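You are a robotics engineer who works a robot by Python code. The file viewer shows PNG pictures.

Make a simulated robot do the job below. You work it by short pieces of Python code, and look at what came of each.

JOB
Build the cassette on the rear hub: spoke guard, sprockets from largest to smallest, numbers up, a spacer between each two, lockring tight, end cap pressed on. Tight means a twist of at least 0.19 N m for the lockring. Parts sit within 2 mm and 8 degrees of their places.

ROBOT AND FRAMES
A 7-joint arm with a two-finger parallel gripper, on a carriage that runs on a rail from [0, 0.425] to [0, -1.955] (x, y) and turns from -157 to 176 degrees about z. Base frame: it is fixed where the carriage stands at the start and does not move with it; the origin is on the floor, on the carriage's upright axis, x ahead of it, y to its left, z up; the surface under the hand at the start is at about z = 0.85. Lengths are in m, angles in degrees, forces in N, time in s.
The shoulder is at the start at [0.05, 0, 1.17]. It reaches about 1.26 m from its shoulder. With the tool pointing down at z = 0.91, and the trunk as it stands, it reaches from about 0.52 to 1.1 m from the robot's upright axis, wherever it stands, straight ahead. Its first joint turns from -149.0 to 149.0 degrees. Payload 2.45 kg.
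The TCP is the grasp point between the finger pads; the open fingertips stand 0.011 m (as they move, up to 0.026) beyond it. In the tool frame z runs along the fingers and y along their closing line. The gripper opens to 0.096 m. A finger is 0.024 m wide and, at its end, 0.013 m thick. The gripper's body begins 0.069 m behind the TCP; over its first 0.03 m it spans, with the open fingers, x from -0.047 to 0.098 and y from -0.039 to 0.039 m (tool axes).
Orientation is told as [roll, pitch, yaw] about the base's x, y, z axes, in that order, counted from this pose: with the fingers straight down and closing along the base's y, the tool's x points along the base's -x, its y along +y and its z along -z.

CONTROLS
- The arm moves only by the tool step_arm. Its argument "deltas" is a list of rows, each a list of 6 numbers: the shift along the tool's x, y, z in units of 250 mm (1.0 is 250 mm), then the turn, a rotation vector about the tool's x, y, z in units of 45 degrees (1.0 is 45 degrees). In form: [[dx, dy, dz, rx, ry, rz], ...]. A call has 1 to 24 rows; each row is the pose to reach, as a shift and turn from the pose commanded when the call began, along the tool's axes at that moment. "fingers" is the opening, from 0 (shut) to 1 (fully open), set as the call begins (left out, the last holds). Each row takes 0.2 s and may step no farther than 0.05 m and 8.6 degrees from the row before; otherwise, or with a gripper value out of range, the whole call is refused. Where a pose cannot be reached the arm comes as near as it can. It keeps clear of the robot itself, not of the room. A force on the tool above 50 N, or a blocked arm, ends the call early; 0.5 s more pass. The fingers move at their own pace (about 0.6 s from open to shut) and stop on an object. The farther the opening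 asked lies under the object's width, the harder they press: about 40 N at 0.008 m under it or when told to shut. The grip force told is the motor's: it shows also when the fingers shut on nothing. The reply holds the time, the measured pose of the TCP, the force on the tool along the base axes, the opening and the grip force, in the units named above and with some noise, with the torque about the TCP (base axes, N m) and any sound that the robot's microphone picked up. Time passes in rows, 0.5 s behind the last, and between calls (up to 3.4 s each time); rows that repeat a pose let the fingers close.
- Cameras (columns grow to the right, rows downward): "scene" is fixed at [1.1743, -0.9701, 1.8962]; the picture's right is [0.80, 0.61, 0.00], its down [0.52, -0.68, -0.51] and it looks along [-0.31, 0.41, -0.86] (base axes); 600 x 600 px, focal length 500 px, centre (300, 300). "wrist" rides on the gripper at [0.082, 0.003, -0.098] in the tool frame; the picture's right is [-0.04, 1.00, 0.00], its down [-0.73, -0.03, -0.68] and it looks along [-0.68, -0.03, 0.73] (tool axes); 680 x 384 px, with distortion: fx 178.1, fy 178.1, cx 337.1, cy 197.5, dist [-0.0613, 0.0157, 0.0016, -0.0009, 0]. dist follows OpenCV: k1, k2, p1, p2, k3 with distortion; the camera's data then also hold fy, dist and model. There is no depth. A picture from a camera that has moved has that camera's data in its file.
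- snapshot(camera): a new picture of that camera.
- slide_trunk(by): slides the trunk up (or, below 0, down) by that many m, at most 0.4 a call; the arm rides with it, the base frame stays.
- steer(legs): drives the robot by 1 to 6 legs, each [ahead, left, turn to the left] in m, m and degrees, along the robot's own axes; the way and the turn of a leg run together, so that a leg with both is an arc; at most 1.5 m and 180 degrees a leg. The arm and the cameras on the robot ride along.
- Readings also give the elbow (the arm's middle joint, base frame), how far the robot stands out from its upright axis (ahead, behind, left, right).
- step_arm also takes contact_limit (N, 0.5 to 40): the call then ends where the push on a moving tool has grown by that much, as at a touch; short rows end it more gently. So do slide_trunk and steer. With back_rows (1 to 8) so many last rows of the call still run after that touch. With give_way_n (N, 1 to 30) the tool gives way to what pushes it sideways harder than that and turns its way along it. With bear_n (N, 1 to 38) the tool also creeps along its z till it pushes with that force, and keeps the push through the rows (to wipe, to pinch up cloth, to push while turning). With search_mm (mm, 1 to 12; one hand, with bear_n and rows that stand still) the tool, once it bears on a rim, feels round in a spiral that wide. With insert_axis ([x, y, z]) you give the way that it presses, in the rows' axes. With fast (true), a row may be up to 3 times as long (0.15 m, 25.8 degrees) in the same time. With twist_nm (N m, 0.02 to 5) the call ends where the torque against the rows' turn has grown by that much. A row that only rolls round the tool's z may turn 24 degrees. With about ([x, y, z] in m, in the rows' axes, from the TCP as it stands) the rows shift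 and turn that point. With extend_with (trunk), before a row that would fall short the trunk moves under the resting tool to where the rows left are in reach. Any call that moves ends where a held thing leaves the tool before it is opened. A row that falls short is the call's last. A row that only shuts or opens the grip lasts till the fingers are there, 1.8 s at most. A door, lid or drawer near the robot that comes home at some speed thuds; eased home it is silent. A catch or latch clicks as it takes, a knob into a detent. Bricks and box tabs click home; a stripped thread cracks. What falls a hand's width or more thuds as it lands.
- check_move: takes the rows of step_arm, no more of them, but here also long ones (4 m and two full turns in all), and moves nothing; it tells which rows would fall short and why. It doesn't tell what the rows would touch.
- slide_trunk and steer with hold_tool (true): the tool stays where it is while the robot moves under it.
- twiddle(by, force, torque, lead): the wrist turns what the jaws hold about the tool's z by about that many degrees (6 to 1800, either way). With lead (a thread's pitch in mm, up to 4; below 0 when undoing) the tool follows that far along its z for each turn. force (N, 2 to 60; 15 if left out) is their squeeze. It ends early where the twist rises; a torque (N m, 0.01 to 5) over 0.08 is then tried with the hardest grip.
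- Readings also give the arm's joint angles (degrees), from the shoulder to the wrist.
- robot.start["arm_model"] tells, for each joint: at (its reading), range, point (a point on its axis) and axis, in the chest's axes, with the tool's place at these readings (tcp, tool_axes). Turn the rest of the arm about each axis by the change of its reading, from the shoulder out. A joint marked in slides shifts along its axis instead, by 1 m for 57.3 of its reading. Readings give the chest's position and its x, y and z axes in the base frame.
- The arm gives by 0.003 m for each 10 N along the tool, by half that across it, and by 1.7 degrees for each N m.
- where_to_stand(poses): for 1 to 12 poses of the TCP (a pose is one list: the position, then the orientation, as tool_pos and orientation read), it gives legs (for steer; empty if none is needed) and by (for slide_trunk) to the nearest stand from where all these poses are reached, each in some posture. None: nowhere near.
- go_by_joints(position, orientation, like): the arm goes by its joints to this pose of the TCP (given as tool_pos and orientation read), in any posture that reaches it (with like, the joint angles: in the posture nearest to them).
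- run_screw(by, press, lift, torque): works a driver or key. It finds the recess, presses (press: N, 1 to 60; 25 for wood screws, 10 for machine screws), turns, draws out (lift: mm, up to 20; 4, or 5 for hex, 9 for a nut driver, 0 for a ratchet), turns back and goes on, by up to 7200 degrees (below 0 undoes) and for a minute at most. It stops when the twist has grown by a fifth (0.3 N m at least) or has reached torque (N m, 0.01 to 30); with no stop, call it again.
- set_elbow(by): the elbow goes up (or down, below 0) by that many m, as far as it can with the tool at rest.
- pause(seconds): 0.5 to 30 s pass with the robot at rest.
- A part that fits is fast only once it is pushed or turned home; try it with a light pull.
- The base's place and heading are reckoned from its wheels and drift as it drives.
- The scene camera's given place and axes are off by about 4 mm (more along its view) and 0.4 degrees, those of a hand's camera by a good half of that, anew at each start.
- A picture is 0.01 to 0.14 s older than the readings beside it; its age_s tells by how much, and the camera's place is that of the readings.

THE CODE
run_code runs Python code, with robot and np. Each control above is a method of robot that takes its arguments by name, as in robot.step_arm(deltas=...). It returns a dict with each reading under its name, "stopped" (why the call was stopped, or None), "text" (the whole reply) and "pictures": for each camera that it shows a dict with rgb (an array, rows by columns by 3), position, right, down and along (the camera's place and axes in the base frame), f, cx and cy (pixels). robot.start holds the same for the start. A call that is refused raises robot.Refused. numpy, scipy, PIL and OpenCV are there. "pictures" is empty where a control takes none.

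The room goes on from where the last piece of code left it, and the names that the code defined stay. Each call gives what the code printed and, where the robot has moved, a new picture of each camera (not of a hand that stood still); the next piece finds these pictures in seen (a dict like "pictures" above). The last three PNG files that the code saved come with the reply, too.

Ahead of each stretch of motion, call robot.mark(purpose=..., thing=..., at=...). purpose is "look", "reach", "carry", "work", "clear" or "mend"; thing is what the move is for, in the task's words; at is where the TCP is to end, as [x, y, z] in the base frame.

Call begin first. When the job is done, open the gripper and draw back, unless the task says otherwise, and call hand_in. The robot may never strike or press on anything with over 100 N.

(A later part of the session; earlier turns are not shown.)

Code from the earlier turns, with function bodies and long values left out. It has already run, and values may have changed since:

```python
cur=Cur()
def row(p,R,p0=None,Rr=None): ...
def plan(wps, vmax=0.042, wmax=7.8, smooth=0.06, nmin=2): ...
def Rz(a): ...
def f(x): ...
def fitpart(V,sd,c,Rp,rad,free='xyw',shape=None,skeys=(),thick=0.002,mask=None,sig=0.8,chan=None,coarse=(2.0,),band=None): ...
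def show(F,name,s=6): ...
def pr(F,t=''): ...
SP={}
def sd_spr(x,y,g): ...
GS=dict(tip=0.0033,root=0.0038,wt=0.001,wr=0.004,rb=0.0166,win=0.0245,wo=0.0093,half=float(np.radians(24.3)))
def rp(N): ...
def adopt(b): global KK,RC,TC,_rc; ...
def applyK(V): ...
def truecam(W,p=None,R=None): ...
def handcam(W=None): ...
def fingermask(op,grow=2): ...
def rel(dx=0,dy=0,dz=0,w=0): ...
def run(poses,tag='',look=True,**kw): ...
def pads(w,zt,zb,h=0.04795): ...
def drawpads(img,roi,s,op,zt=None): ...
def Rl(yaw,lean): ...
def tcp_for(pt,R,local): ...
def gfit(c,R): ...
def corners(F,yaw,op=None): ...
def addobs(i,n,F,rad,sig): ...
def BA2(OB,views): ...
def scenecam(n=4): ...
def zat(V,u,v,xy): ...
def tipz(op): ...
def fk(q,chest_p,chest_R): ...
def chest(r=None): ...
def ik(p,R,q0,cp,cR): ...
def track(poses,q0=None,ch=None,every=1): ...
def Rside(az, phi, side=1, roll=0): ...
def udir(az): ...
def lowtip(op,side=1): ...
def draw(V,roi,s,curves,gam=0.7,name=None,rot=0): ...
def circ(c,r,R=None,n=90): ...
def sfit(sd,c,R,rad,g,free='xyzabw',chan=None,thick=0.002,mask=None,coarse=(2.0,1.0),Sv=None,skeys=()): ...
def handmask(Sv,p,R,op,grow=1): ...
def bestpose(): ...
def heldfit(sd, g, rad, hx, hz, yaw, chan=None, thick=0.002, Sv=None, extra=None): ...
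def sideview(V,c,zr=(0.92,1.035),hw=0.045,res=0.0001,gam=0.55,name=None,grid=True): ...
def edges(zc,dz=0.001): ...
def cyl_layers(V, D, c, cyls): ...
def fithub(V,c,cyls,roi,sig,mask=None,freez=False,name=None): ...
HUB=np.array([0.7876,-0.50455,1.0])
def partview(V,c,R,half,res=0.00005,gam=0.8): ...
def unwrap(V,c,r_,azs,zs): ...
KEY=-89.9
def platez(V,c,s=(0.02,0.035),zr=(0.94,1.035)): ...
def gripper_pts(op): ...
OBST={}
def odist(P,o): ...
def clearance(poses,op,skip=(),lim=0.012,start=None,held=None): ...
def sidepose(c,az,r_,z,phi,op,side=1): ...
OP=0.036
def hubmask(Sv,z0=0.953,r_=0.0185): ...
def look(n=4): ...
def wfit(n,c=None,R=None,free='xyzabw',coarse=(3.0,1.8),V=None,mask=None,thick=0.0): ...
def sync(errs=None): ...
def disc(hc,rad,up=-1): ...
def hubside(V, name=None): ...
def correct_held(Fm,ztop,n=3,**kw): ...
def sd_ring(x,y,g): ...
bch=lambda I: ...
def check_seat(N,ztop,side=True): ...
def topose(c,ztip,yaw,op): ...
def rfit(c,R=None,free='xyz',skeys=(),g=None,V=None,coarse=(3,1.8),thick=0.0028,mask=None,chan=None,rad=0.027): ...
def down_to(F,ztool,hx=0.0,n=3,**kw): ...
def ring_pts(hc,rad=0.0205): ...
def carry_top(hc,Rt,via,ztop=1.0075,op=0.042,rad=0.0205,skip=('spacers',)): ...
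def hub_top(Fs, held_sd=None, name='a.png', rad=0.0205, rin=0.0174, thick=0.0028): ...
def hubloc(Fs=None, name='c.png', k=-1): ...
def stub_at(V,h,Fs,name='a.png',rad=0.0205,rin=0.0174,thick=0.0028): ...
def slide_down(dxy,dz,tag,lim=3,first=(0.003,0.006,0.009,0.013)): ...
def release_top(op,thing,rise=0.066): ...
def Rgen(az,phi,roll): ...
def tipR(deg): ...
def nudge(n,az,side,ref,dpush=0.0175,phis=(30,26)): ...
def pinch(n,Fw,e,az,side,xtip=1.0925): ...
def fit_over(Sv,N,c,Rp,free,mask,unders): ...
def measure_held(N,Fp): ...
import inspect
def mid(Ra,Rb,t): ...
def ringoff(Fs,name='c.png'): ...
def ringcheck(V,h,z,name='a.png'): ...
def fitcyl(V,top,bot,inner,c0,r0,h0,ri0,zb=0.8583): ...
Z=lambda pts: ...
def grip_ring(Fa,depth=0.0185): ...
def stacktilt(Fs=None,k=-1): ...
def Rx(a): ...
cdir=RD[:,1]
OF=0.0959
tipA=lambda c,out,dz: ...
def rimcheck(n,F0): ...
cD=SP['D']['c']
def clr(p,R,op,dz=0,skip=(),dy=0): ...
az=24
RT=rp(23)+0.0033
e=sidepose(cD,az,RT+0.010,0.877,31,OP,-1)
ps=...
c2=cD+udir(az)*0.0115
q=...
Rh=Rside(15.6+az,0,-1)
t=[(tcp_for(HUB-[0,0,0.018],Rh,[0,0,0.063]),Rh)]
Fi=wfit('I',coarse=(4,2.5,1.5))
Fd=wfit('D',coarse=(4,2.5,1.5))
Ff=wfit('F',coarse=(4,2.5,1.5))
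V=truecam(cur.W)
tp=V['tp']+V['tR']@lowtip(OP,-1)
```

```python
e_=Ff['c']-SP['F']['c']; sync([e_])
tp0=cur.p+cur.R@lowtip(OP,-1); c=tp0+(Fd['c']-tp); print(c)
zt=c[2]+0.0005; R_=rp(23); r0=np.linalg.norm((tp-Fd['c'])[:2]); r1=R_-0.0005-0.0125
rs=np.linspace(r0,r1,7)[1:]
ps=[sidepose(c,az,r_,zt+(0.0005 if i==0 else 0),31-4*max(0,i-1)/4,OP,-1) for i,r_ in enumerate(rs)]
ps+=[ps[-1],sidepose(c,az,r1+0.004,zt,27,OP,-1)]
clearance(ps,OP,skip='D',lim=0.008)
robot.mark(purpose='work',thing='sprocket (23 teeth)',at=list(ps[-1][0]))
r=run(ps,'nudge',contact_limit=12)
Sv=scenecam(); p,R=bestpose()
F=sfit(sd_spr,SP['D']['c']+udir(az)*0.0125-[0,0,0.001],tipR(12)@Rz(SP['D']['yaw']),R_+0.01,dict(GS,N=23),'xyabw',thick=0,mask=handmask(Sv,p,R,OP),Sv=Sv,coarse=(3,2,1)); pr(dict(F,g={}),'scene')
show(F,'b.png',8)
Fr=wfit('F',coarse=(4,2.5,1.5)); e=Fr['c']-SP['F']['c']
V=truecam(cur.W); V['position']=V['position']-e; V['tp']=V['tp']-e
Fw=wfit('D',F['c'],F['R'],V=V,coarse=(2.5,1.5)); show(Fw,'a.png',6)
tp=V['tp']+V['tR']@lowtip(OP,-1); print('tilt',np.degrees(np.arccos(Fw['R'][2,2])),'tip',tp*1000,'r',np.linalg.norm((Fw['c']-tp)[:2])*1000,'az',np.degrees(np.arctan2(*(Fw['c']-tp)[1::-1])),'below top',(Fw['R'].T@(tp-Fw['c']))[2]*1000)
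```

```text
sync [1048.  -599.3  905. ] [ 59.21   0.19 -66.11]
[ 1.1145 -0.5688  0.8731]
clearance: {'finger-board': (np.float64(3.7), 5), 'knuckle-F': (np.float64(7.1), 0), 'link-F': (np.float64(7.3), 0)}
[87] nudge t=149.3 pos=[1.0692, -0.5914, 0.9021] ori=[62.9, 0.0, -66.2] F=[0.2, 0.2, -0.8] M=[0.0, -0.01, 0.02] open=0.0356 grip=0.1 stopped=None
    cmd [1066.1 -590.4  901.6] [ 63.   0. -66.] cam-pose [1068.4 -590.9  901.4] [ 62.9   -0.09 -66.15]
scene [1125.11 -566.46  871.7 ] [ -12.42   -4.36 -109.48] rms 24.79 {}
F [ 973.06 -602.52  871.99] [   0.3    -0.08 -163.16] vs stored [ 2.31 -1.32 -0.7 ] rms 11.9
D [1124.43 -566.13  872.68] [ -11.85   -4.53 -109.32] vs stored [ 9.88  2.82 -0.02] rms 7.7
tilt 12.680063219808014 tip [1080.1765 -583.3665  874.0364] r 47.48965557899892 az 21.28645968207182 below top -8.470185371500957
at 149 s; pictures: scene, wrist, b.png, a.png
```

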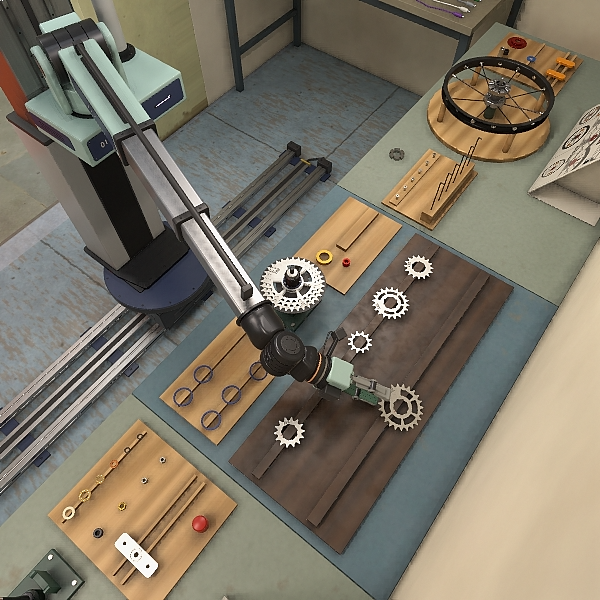

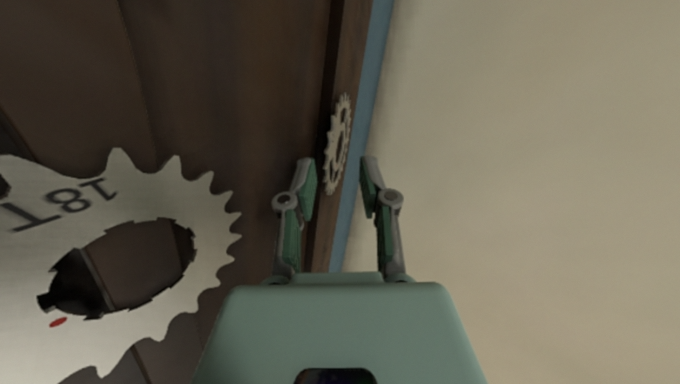

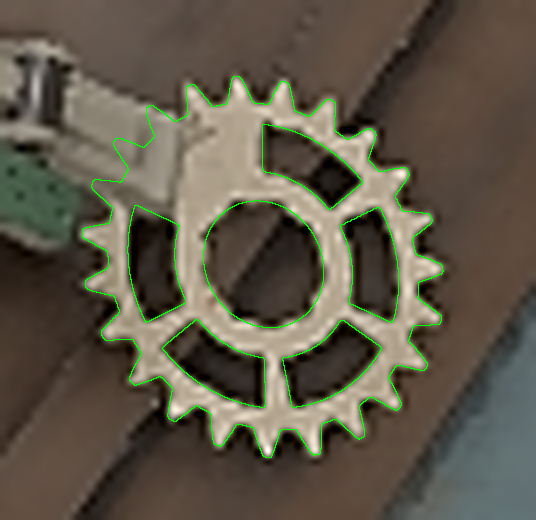

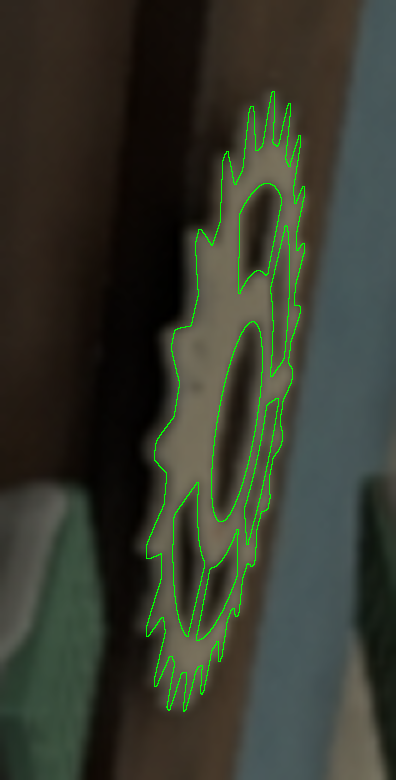

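```python
src=inspect.getsource(pinch).replace("xtip=1.0925):","xtip=1.0925,phf=16):").replace("ph0+(16-ph0)","ph0+(phf-ph0)")
exec(src)
Fh=pinch('D',Fw,e,23.5,-1,xtip=1.097,phf=19.5)
```

```text
sync [1066.1 -589.5  902.1] [ 62.92  -0.05 -66.13]
clearance: {'finger-board': (np.float64(3.0), 4), 'finger-railF': (np.float64(3.3), 5)}
final r 0.03512451028389354
[88] slide in t=151.2 pos=[1.0759, -0.5887, 0.8984] ori=[70.6, 0.0, -66.2] F=[0.8, 1.3, -0.3] M=[0.04, 0.0, 0.01] open=0.0356 grip=0.0 stopped=None
    cmd [1074.9 -587.7  899.4] [ 70.5   0.  -66.5] cam-pose [1076.  -589.3  900.3] [ 70.53  -0.01 -66.22]
 [1125.12 -566.87  872.68] [ -11.83   -4.59 -109.58] rms 24.68 {}
[89] pinch t=152.0 pos=[1.076, -0.5886, 0.8982] ori=[70.5, 0.0, -66.2] F=[-0.1, -0.4, 0.9] M=[0.01, 0.04, 0.0] open=0.0018 grip=36.3 stopped=None
    ['mean force: [-0.39, -0.31, 0.06]']
    cmd [1074.9 -587.7  899.4] [ 70.5   0.  -66.5] cam-pose [1076.1 -589.3  900.1] [ 70.49  -0.   -66.22]
held: world [1128.19 -565.44  880.25] [ -14.47  -13.24 -107.81] in hand [ 0.09  1.   60.55] x-axis rel. tool az -133.28 rms 22.3
key rel. tool az -133.28109427985024
at 152 s; pictures: scene, wrist, a.png, b.png, c.png
```

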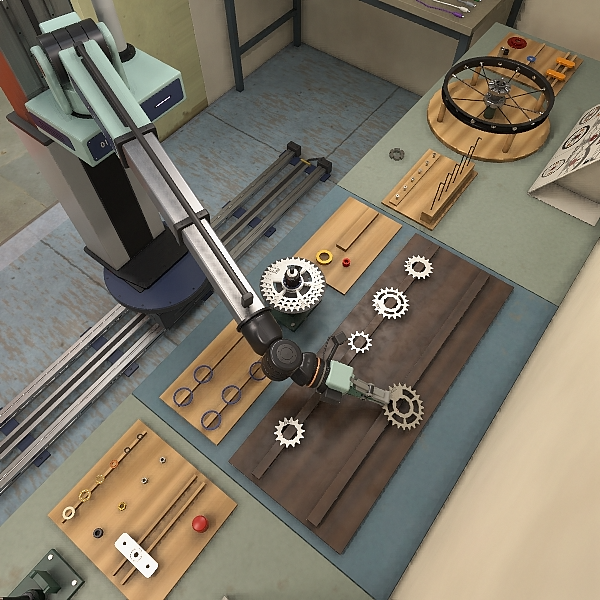

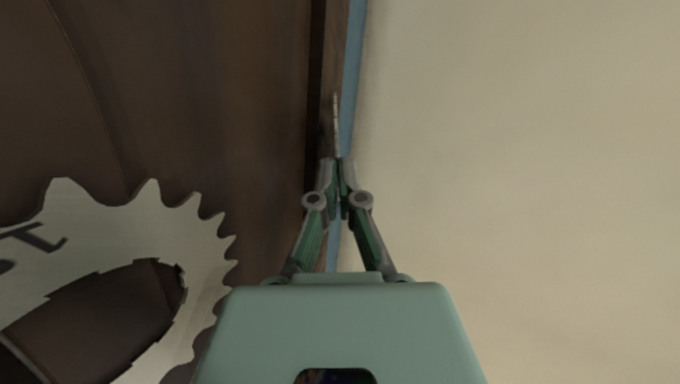

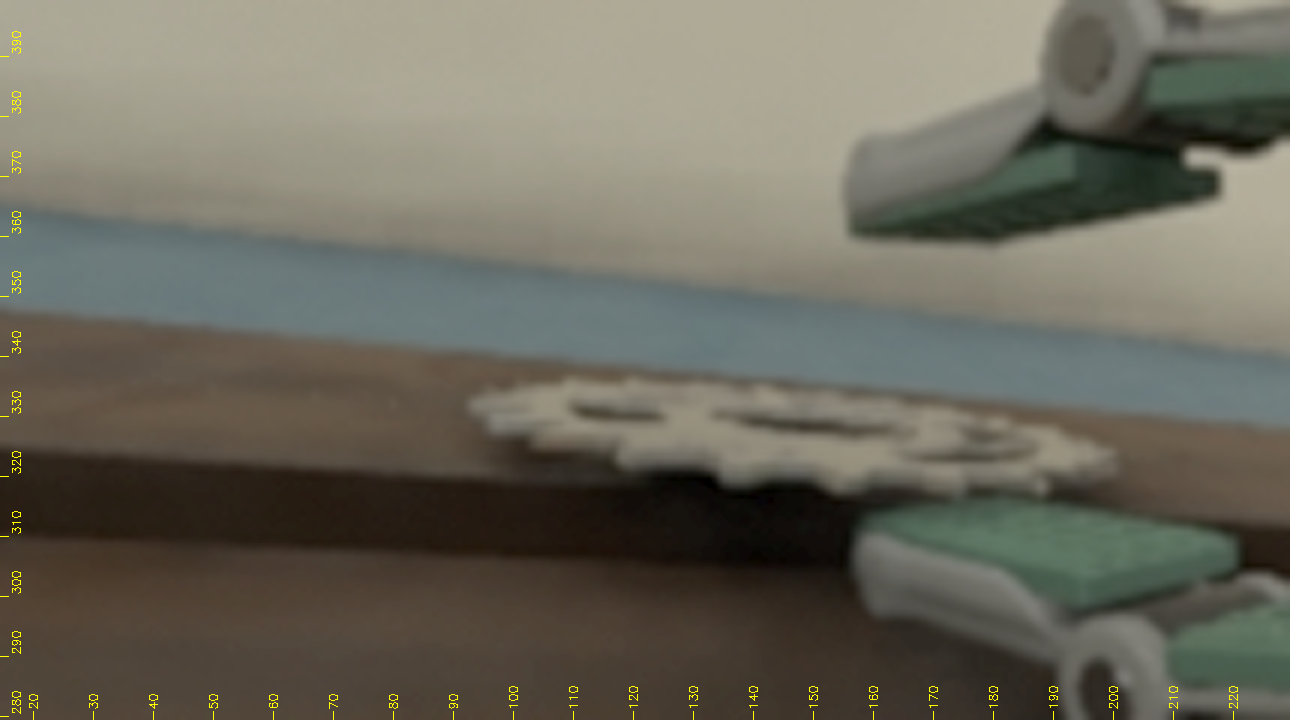

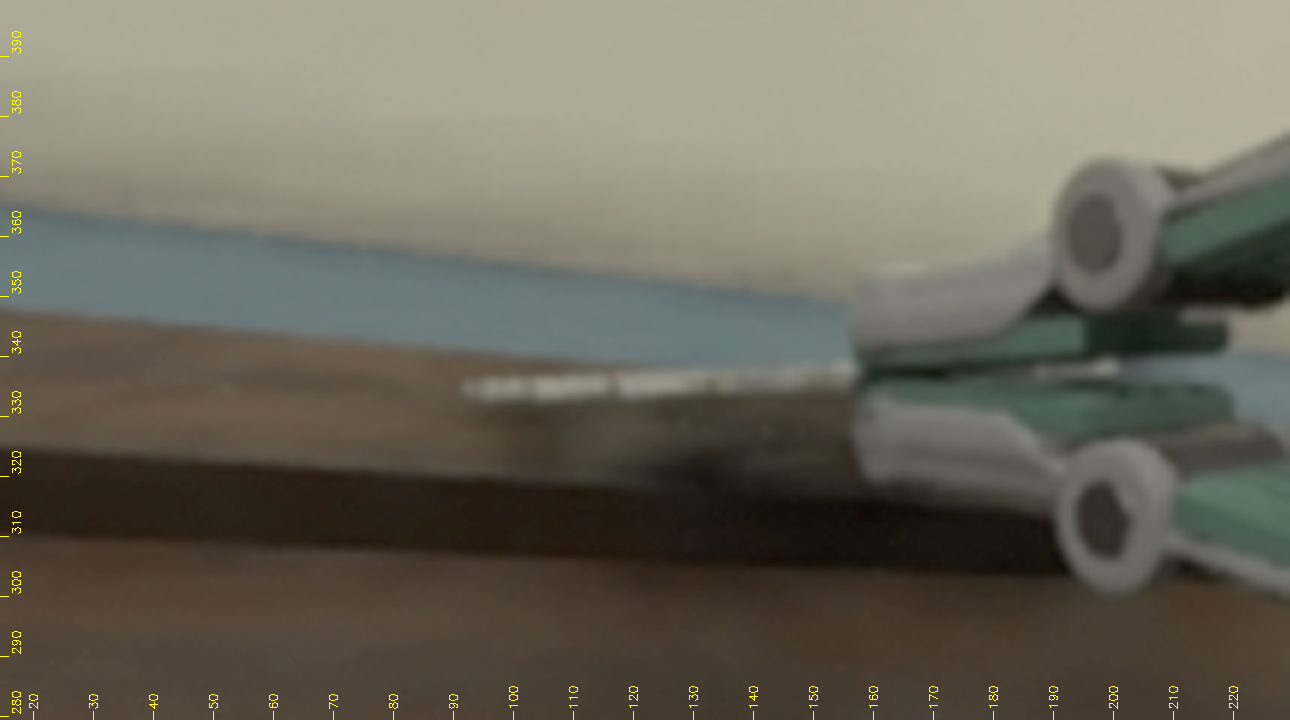

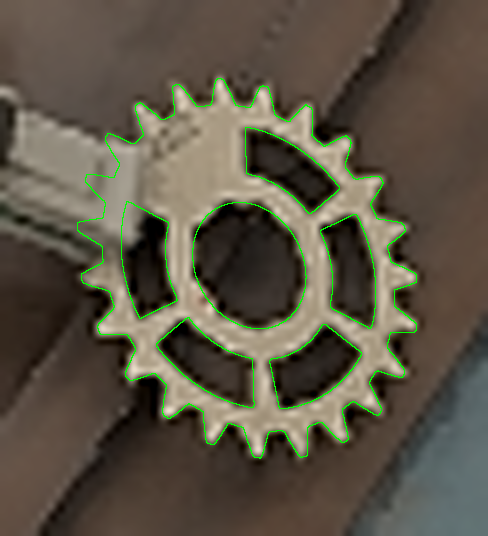

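```python
OBST.pop('D',None)
azh=KEY-Fh['hang']; Rh=Rside(azh,0,-1); ph=tcp_for(HUB+[0,0,0.027],Rh,Fh['hc']); print(azh,ph)
ps=plan([(cur.p+[-0.005,-0.003,0.05],Rside(25,17,-1)),(np.array([0.93,-0.585,1.045]),Rside(35,8,-1)),(ph+[0.035,-0.008,0.016],Rside(azh-1.5,0.5,-1)),(ph,Rh)],smooth=0.05)+[(ph-[0,0,z],Rh) for z in (0.013,0.0235)]
held=Fh['hc']+np.array([[r_*np.cos(t),0,r_*np.sin(t)] for r_ in (0.03,0.05) for t in np.linspace(0,2*np.pi,24)])
clearance(ps,0.002,held=held,lim=0.025); print(len(ps)); q=track(ps,every=3)
print(robot.check_move(deltas=[row(p,R) for p,R in ps])['text'])
```

```text
43.38109427985023 [ 0.7437 -0.5462  1.026 ]
clearance: {'held-board': (np.float64(9.0), 0), 'held-railF': (np.float64(9.0), 0), 'finger-railF': (np.float64(10.6), 0), 'held-hub': (np.float64(13.0), 13), 'held-table': (np.float64(15.0), 0), 'body-F': (np.float64(16.2), 0), 'finger-hub': (np.float64(16.6), 12), 'finger-axle': (np.float64(17.9), 10), 'arm-stack': (np.float64(18.5), 0), 'arm-guard': (np.float64(18.7), 0), 'link-F': (np.float64(19.6), 0), 'held-axle': (np.float64(19.6), 10), 'body-railN': (np.float64(21.1), 0), 'finger-board': (np.float64(22.6), 0), 'arm-stack2': (np.float64(22.6), 0), 'finger-stack3': (np.float64(23.3), 13), 'knuckle-stack2': (np.float64(24.5), 13)}
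14
0 [ 1.073 -0.588  0.913] [ 17.  78.  13.  13.  75. -41.   3.] wrist [ 0.886 -0.672  0.983]
3 [ 1.007 -0.588  0.992] [ 20.  81.  11.  11.  80. -49.  -0.] wrist [ 0.823 -0.692  1.041]
6 [ 0.903 -0.579  1.044] [ 23.  82.   8.   8.  87. -60.  -5.] wrist [ 0.73  -0.707  1.069]
9 [ 0.786 -0.556  1.04 ] [ 27.  79.   6.   6.  93. -69. -12.] wrist [ 0.624 -0.699  1.043]
12 [ 0.744 -0.546  1.013] [ 28.  76.   5.   5.  95. -72. -15.] wrist [ 0.586 -0.695  1.013]
13 [ 0.744 -0.546  1.002] [ 28.  75.   5.   5.  95. -72. -16.] wrist [ 0.586 -0.695  1.002]
every row is in reach
at 152 s; pictures: scene, wrist
```

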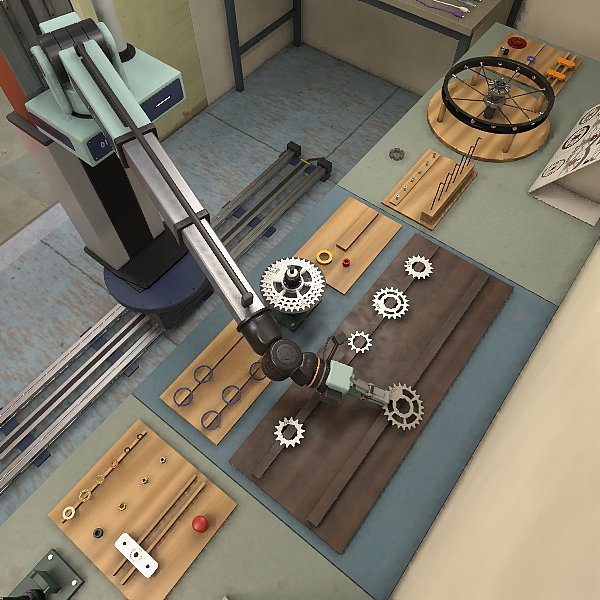

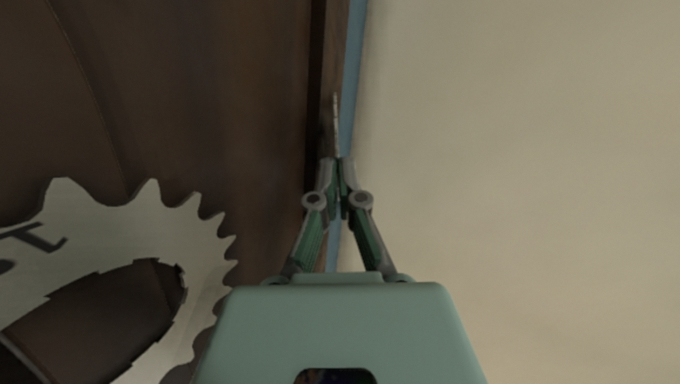

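```python
ps[-1]=(ph-[0,0,0.021],Rh)
robot.mark(purpose='carry',thing='sprocket (23 teeth)',at=list(ph-[0,0,0.044]))
r=run(ps,'23T over hub')
F=measure_held(23,Fh)
```

```text
[90] 23T over hub t=155.3 pos=[0.7452, -0.5473, 1.006] ori=[90.0, -0.3, -46.6] F=[0.1, 0.8, -0.7] M=[-0.01, 0.02, 0.02] open=0.0018 grip=36.0 stopped=None
    cmd [ 743.7 -546.2 1005. ] [ 90.     0.   -46.62] cam-pose [ 743.2 -546.6 1006.2] [ 89.84  -0.22 -46.54]
wrist {'lat': np.float64(-0.65), 'wax': np.float64(9.4), 'ztop': np.float64(1016.38), 'body': array([-17.25,  16.75])}
top z 1005.3 offset [ 3.1  -0.21] yaw err 0.08 tilt [ 0.03 -0.27] rms 36.8
at 155 s; pictures: scene, wrist, a.png, b.png
```

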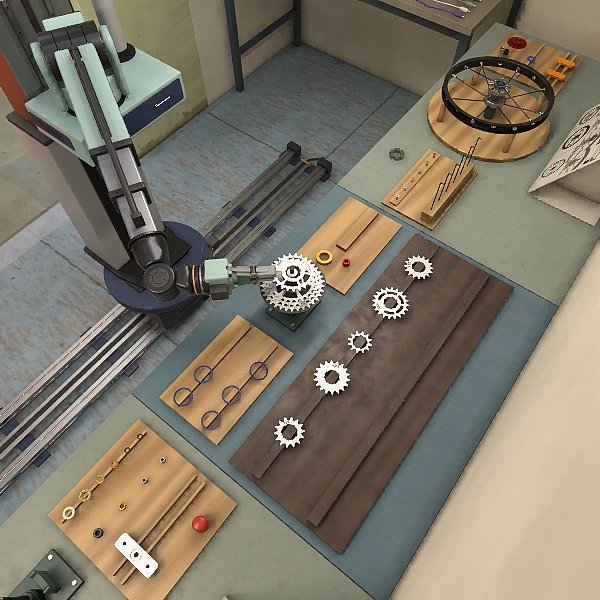

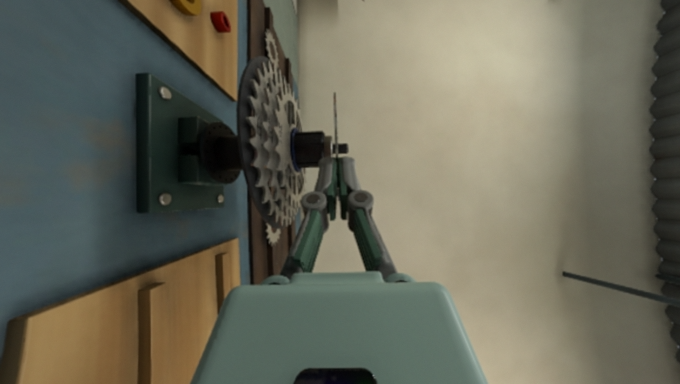

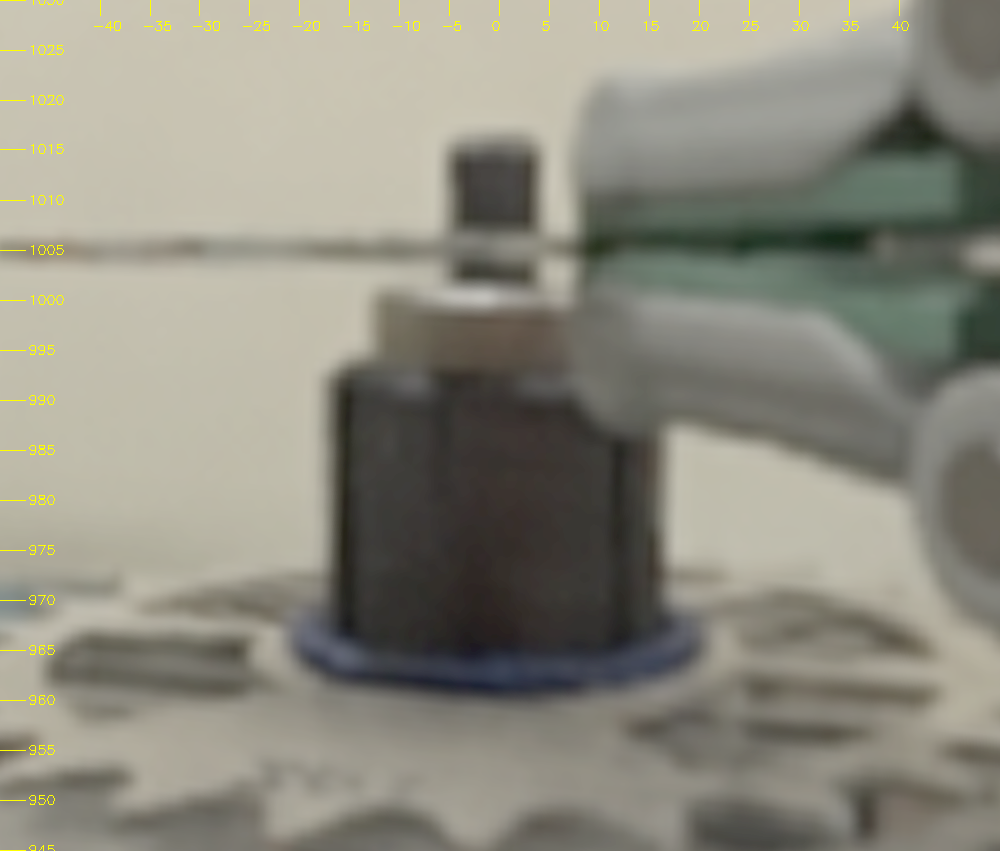

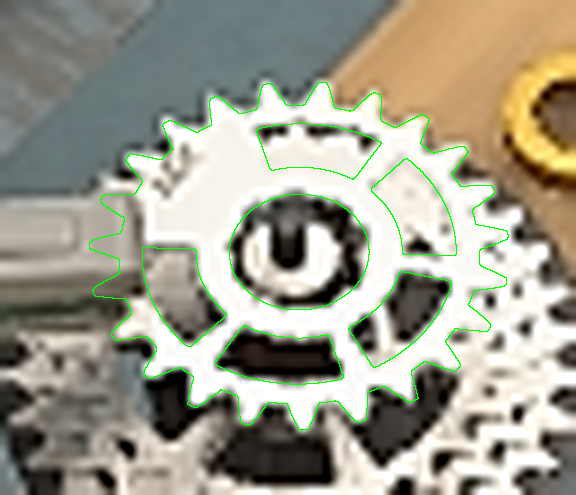

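```python
p0=cur.p-np.r_[F['e'][:2],0]
r=run([(p0-[0,0,0.003],cur.R),(p0-[0,0,0.0075],cur.R)],'centre 23T')
F=measure_held(23,Fh)
if np.linalg.norm(F['e'][:2])<0.0012:
    dz=F['c'][2]-(0.9650+0.015+0.0035); print(dz)
    r=slide_down(-F['e'][:2]*0.6,dz,'23T down',lim=4.5,first=(0.001,0.003,0.006,0.010))
    F=measure_held(23,Fh)
```

```text
[91] centre 23T t=156.2 pos=[0.7427, -0.5471, 0.9977] ori=[89.9, -0.3, -46.6] F=[0.3, -0.3, -0.7] M=[-0.04, 0.03, 0.0] open=0.0018 grip=36.7 stopped=None
    cmd [ 740.5 -546.   997.5] [ 90.     0.   -46.62] cam-pose [ 743.  -545.3  998.2] [ 89.9   -0.29 -46.49]
wrist {'lat': np.float64(-0.9), 'wax': np.float64(9.1), 'ztop': np.float64(1016.22), 'body': array([-17.55,  12.95])}
top z 997.6 offset [ 0.61 -0.21] yaw err 0.18 tilt [ 0.12 -0.28] rms 36.0
0.014078903404437959
[92] 23T down t=157.7 pos=[0.7425, -0.5468, 0.9838] ori=[90.0, -0.3, -46.6] F=[0.7, 1.3, -0.4] M=[0.01, -0.03, 0.02] open=0.0018 grip=36.5 stopped=None
    cmd [ 740.2 -545.9  983.4] [ 90.     0.   -46.62] cam-pose [ 742.2 -545.9  982.9] [ 90.07  -0.34 -46.52]
wrist {'lat': np.float64(-0.7), 'wax': np.float64(8.7), 'ztop': np.float64(1015.33), 'body': array([-17.05,  13.35])}
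top z 984.0 offset [-0.06 -0.24] yaw err 0.33 tilt [ 0.28 -0.2 ] rms 42.0
at 158 s; pictures: scene, wrist, a.png, b.png
```

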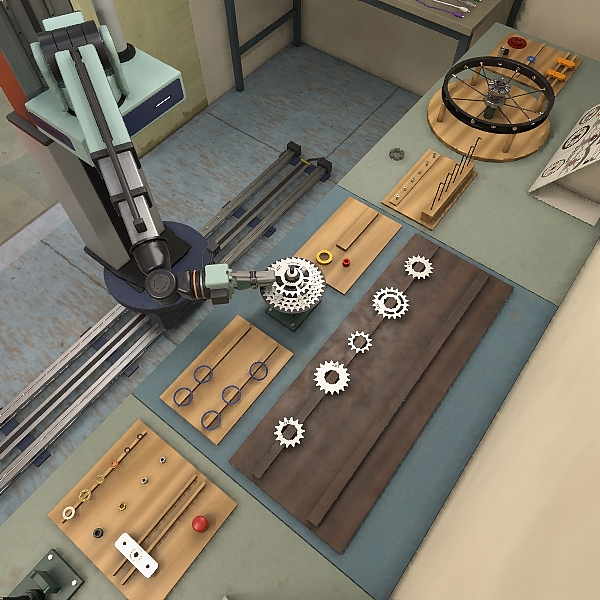

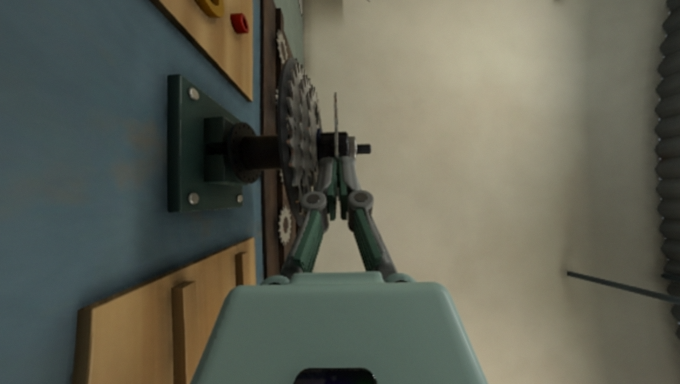

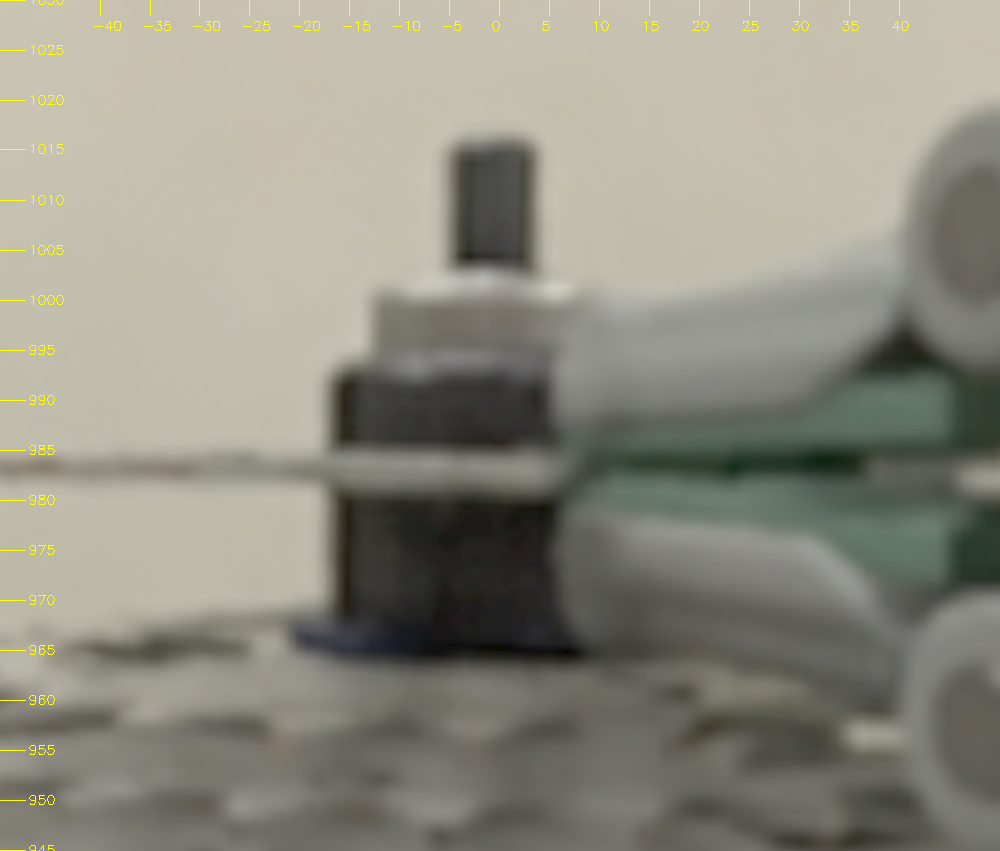

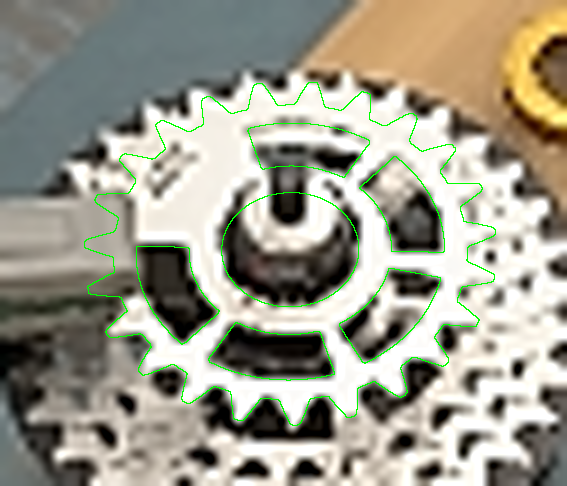

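```python
robot.mark(purpose='clear',thing='sprocket (23 teeth)',at=list(cur.p-cur.R[:,2]*0.052))
run([rel()],'release',fingers=0.006/0.096,look=False)
r=run([(cur.p-cur.R[:,2]*d+[0,0,z],cur.R) for d,z in ((0.006,0),(0.018,0),(0.034,0.0005),(0.052,0.004))],'draw out',contact_limit=10)
F=check_seat(23,0.9698)
```

```text
[93] release t=158.6 pos=[0.7421, -0.5472, 0.9835] ori=[90.1, -0.3, -46.6] F=[0.2, -0.5, 0.0] M=[0.0, 0.01, -0.01] open=0.0067 grip=0.0 stopped=None
    ['mean force: [0.35, 0.65, 0.91]']
    cmd [ 740.2 -545.9  983.4] [ 90.     0.   -46.62] cam-pose [ 741.8 -546.2  982.6] [ 90.13  -0.34 -46.54]
[94] draw out t=161.2 pos=[0.7037, -0.5829, 0.9873] ori=[90.1, -0.3, -46.6] F=[-0.7, -0.2, 0.2] M=[0.03, 0.01, 0.03] open=0.0067 grip=0.0 stopped=None
    cmd [ 702.4 -581.6  987.4] [ 90.     0.   -46.62] cam-pose [ 704.9 -581.8  989.7] [ 90.08  -0.43 -46.51]
seat offset [-1.83  2.92] tilt [-7.06 -6.57] yaw err 0.53 rms 45.5
at 161 s; pictures: scene, wrist, b.png, a.png
```

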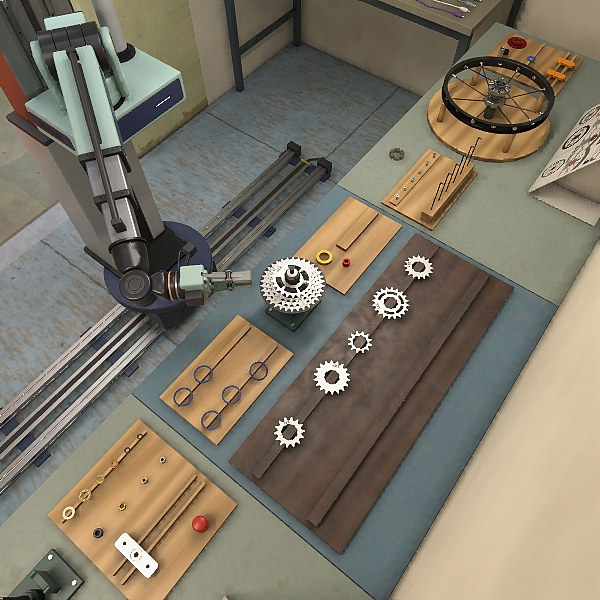

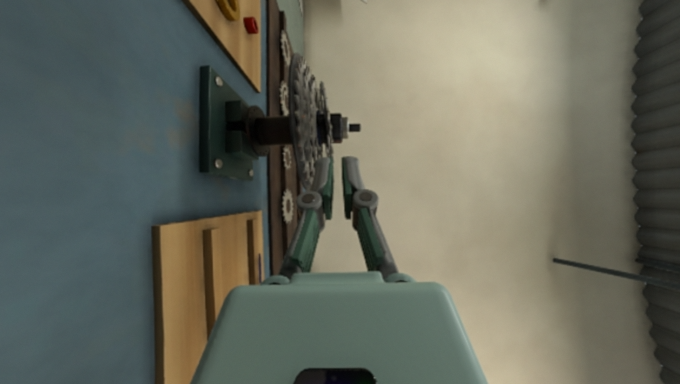

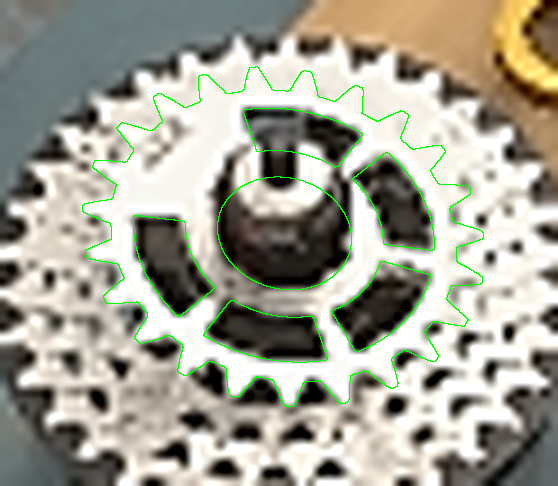

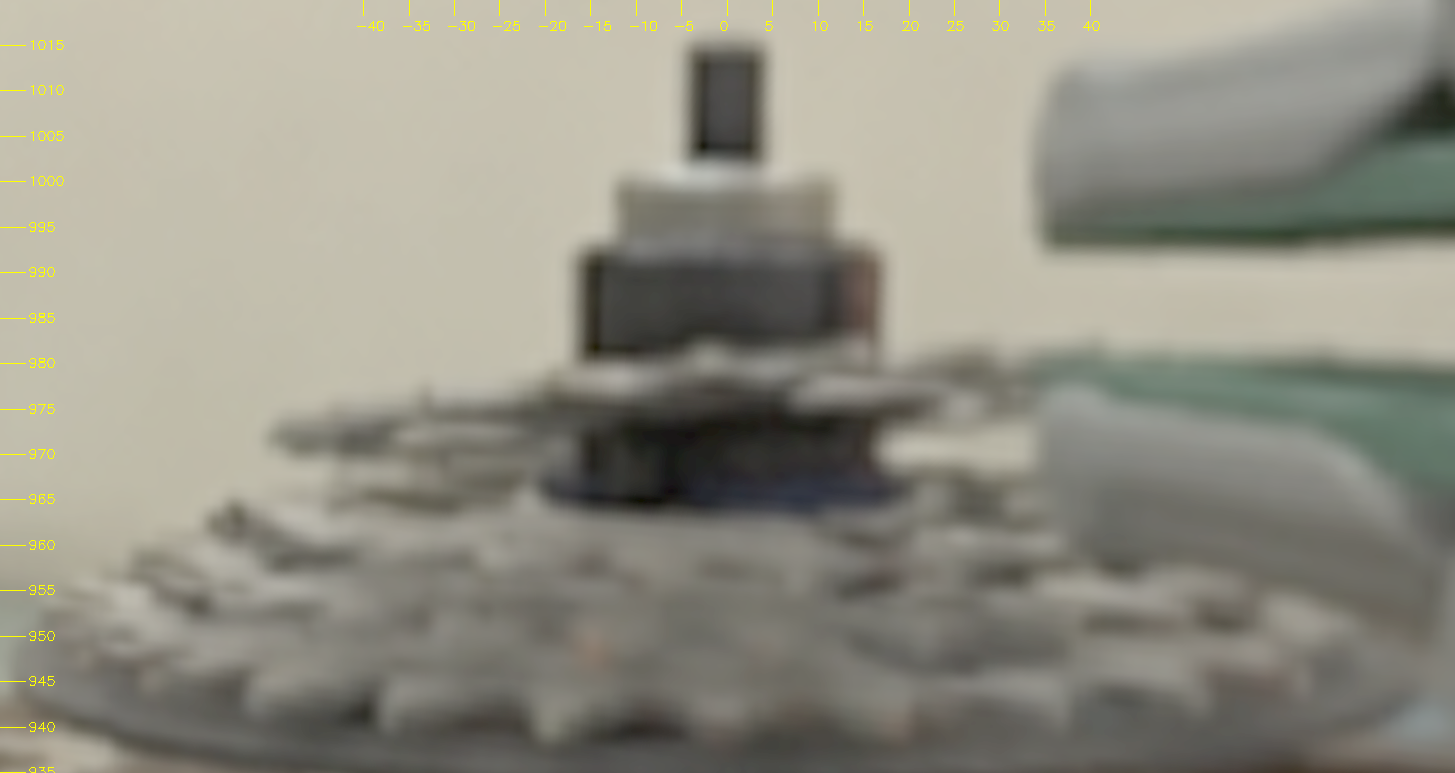

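```python
Sv=scenecam(); p,R=bestpose()
R0=F['R']; m=handmask(Sv,p,R,cur.W['opening'])*hubmask(Sv,0.976)
Fk=fitpart(Sv,sd_spr,np.r_[HUB[:2],0.9765],R0,rp(23)+0.008,'xyabw',dict(GS,N=23),(),thick=0,mask=m,sig=0.5,coarse=(2.0,1.0))
print((Fk['c']-HUB)*1000,Fk['ori'],Fk['R'][:,2],'high side az',np.degrees(np.arctan2(-Fk['R'][1,2],-Fk['R'][0,2])),'tilt',np.degrees(np.arccos(Fk['R'][2,2])))
V=truecam(cur.W,p,R); h=hubside(V); V['position']=V['position']-h['rgt']*h['lat']-[0,0,h['ztop']-1.015]
draw(V,(280,45,380,200),9,[(circ(Fk['c'],0.0499,Fk['R']),(0,255,0))],name='a.png',rot=1)
print(p,h)
```

```text
[  0.8047  -0.3525 -23.5   ] [ -7.3564  -7.1938 -89.0902] [0.1261 0.1262 0.984 ] high side az -134.9637704943303 tilt 10.275281765484607
[ 0.7039 -0.5819  0.9885] {'lat': np.float64(-0.0012999999999986093), 'wax': np.float64(0.008300000000000238), 'ztop': np.float64(1.0162322000241766), 'body': array([-0.0179,  0.016 ]), 'rgt': array([ 0.3668, -0.9303,  0.    ])}
at 161 s; pictures: a.png
```

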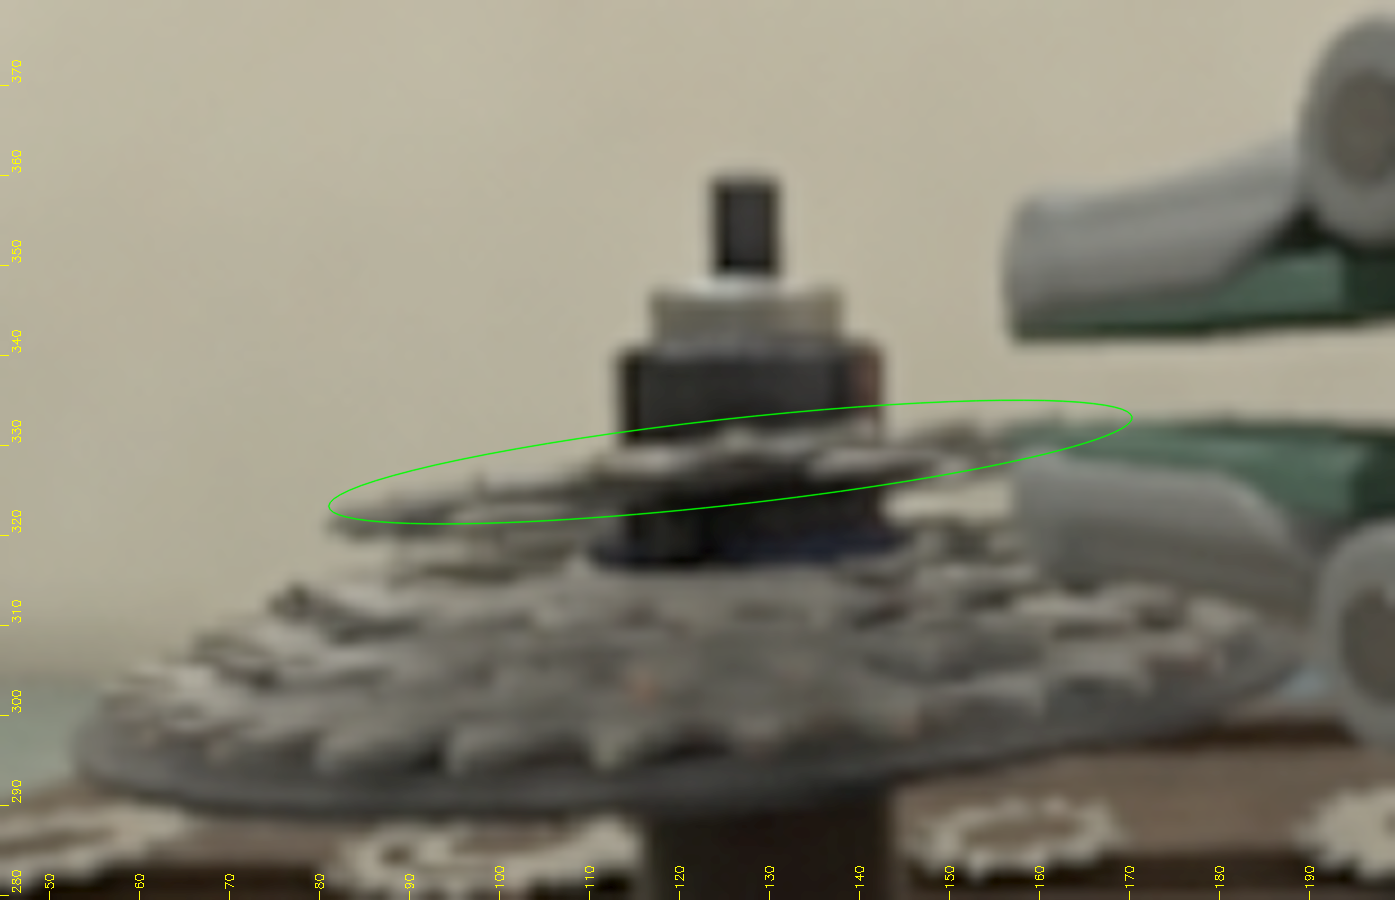

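```python
sync(); opn=0.0067; Lc=np.array([0,-(opn/2+0.013),tipz(opn)-0.002])
def presspose(r_,z,phi): R=Rside(azh,phi,-1); return tcp_for(np.r_[(HUB-udir(azh)*r_)[:2],z],R,Lc),R
ps=plan([presspose(0.078,0.989,8),presspose(0.045,0.994,18),presspose(0.038,0.988,20)],vmax=0.02,smooth=0.05)
ps2=[presspose(0.038,z,20) for z in (0.984,0.979,0.974,0.9705)]
clearance(ps+ps2,opn,lim=0.012); print(len(ps))
robot.mark(purpose='mend',thing='sprocket (23 teeth)',at=list(ps2[-1][0]))
run(ps,'over high side',look=False)
r=run(ps2,'press 23T',contact_limit=8)
F=check_seat(23,0.9698)
```

```text
sync [ 703.8 -582.   988.3] [179.07 -83.02  50.96]
clearance: {'finger-stack3': (np.float64(4.6), 9), 'finger-hub': (np.float64(7.5), 9), 'finger-stack2': (np.float64(9.3), 9)}
6
[95] over high side t=162.9 pos=[0.7464, -0.5435, 1.0118] ori=[69.7, 0.3, -46.7] F=[-0.5, 0.4, -0.2] M=[0.01, 0.03, 0.04] open=0.0067 grip=0.0 stopped=None
    cmd [ 747.1 -542.8 1011.8] [-174.65  -63.01   44.76] cam-pose [ 744.4 -544.2 1010.9] [-174.14  -62.79   44.28]
[96] press 23T t=164.3 pos=[0.7464, -0.5426, 0.9913] ori=[69.9, 0.2, -46.7] F=[0.0, -0.2, 0.4] M=[0.04, 0.05, 0.0] open=0.0067 grip=0.0 stopped=None
    cmd [ 747.1 -542.8  994.3] [-174.65  -63.01   44.76] cam-pose [ 745.5 -542.7  992.4] [-174.26  -62.86   44.42]
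seat offset [ 0.93 -0.51] tilt [ 2.17 -0.53] yaw err -0.19 rms 44.3
at 164 s; pictures: scene, wrist, b.png, a.png
```

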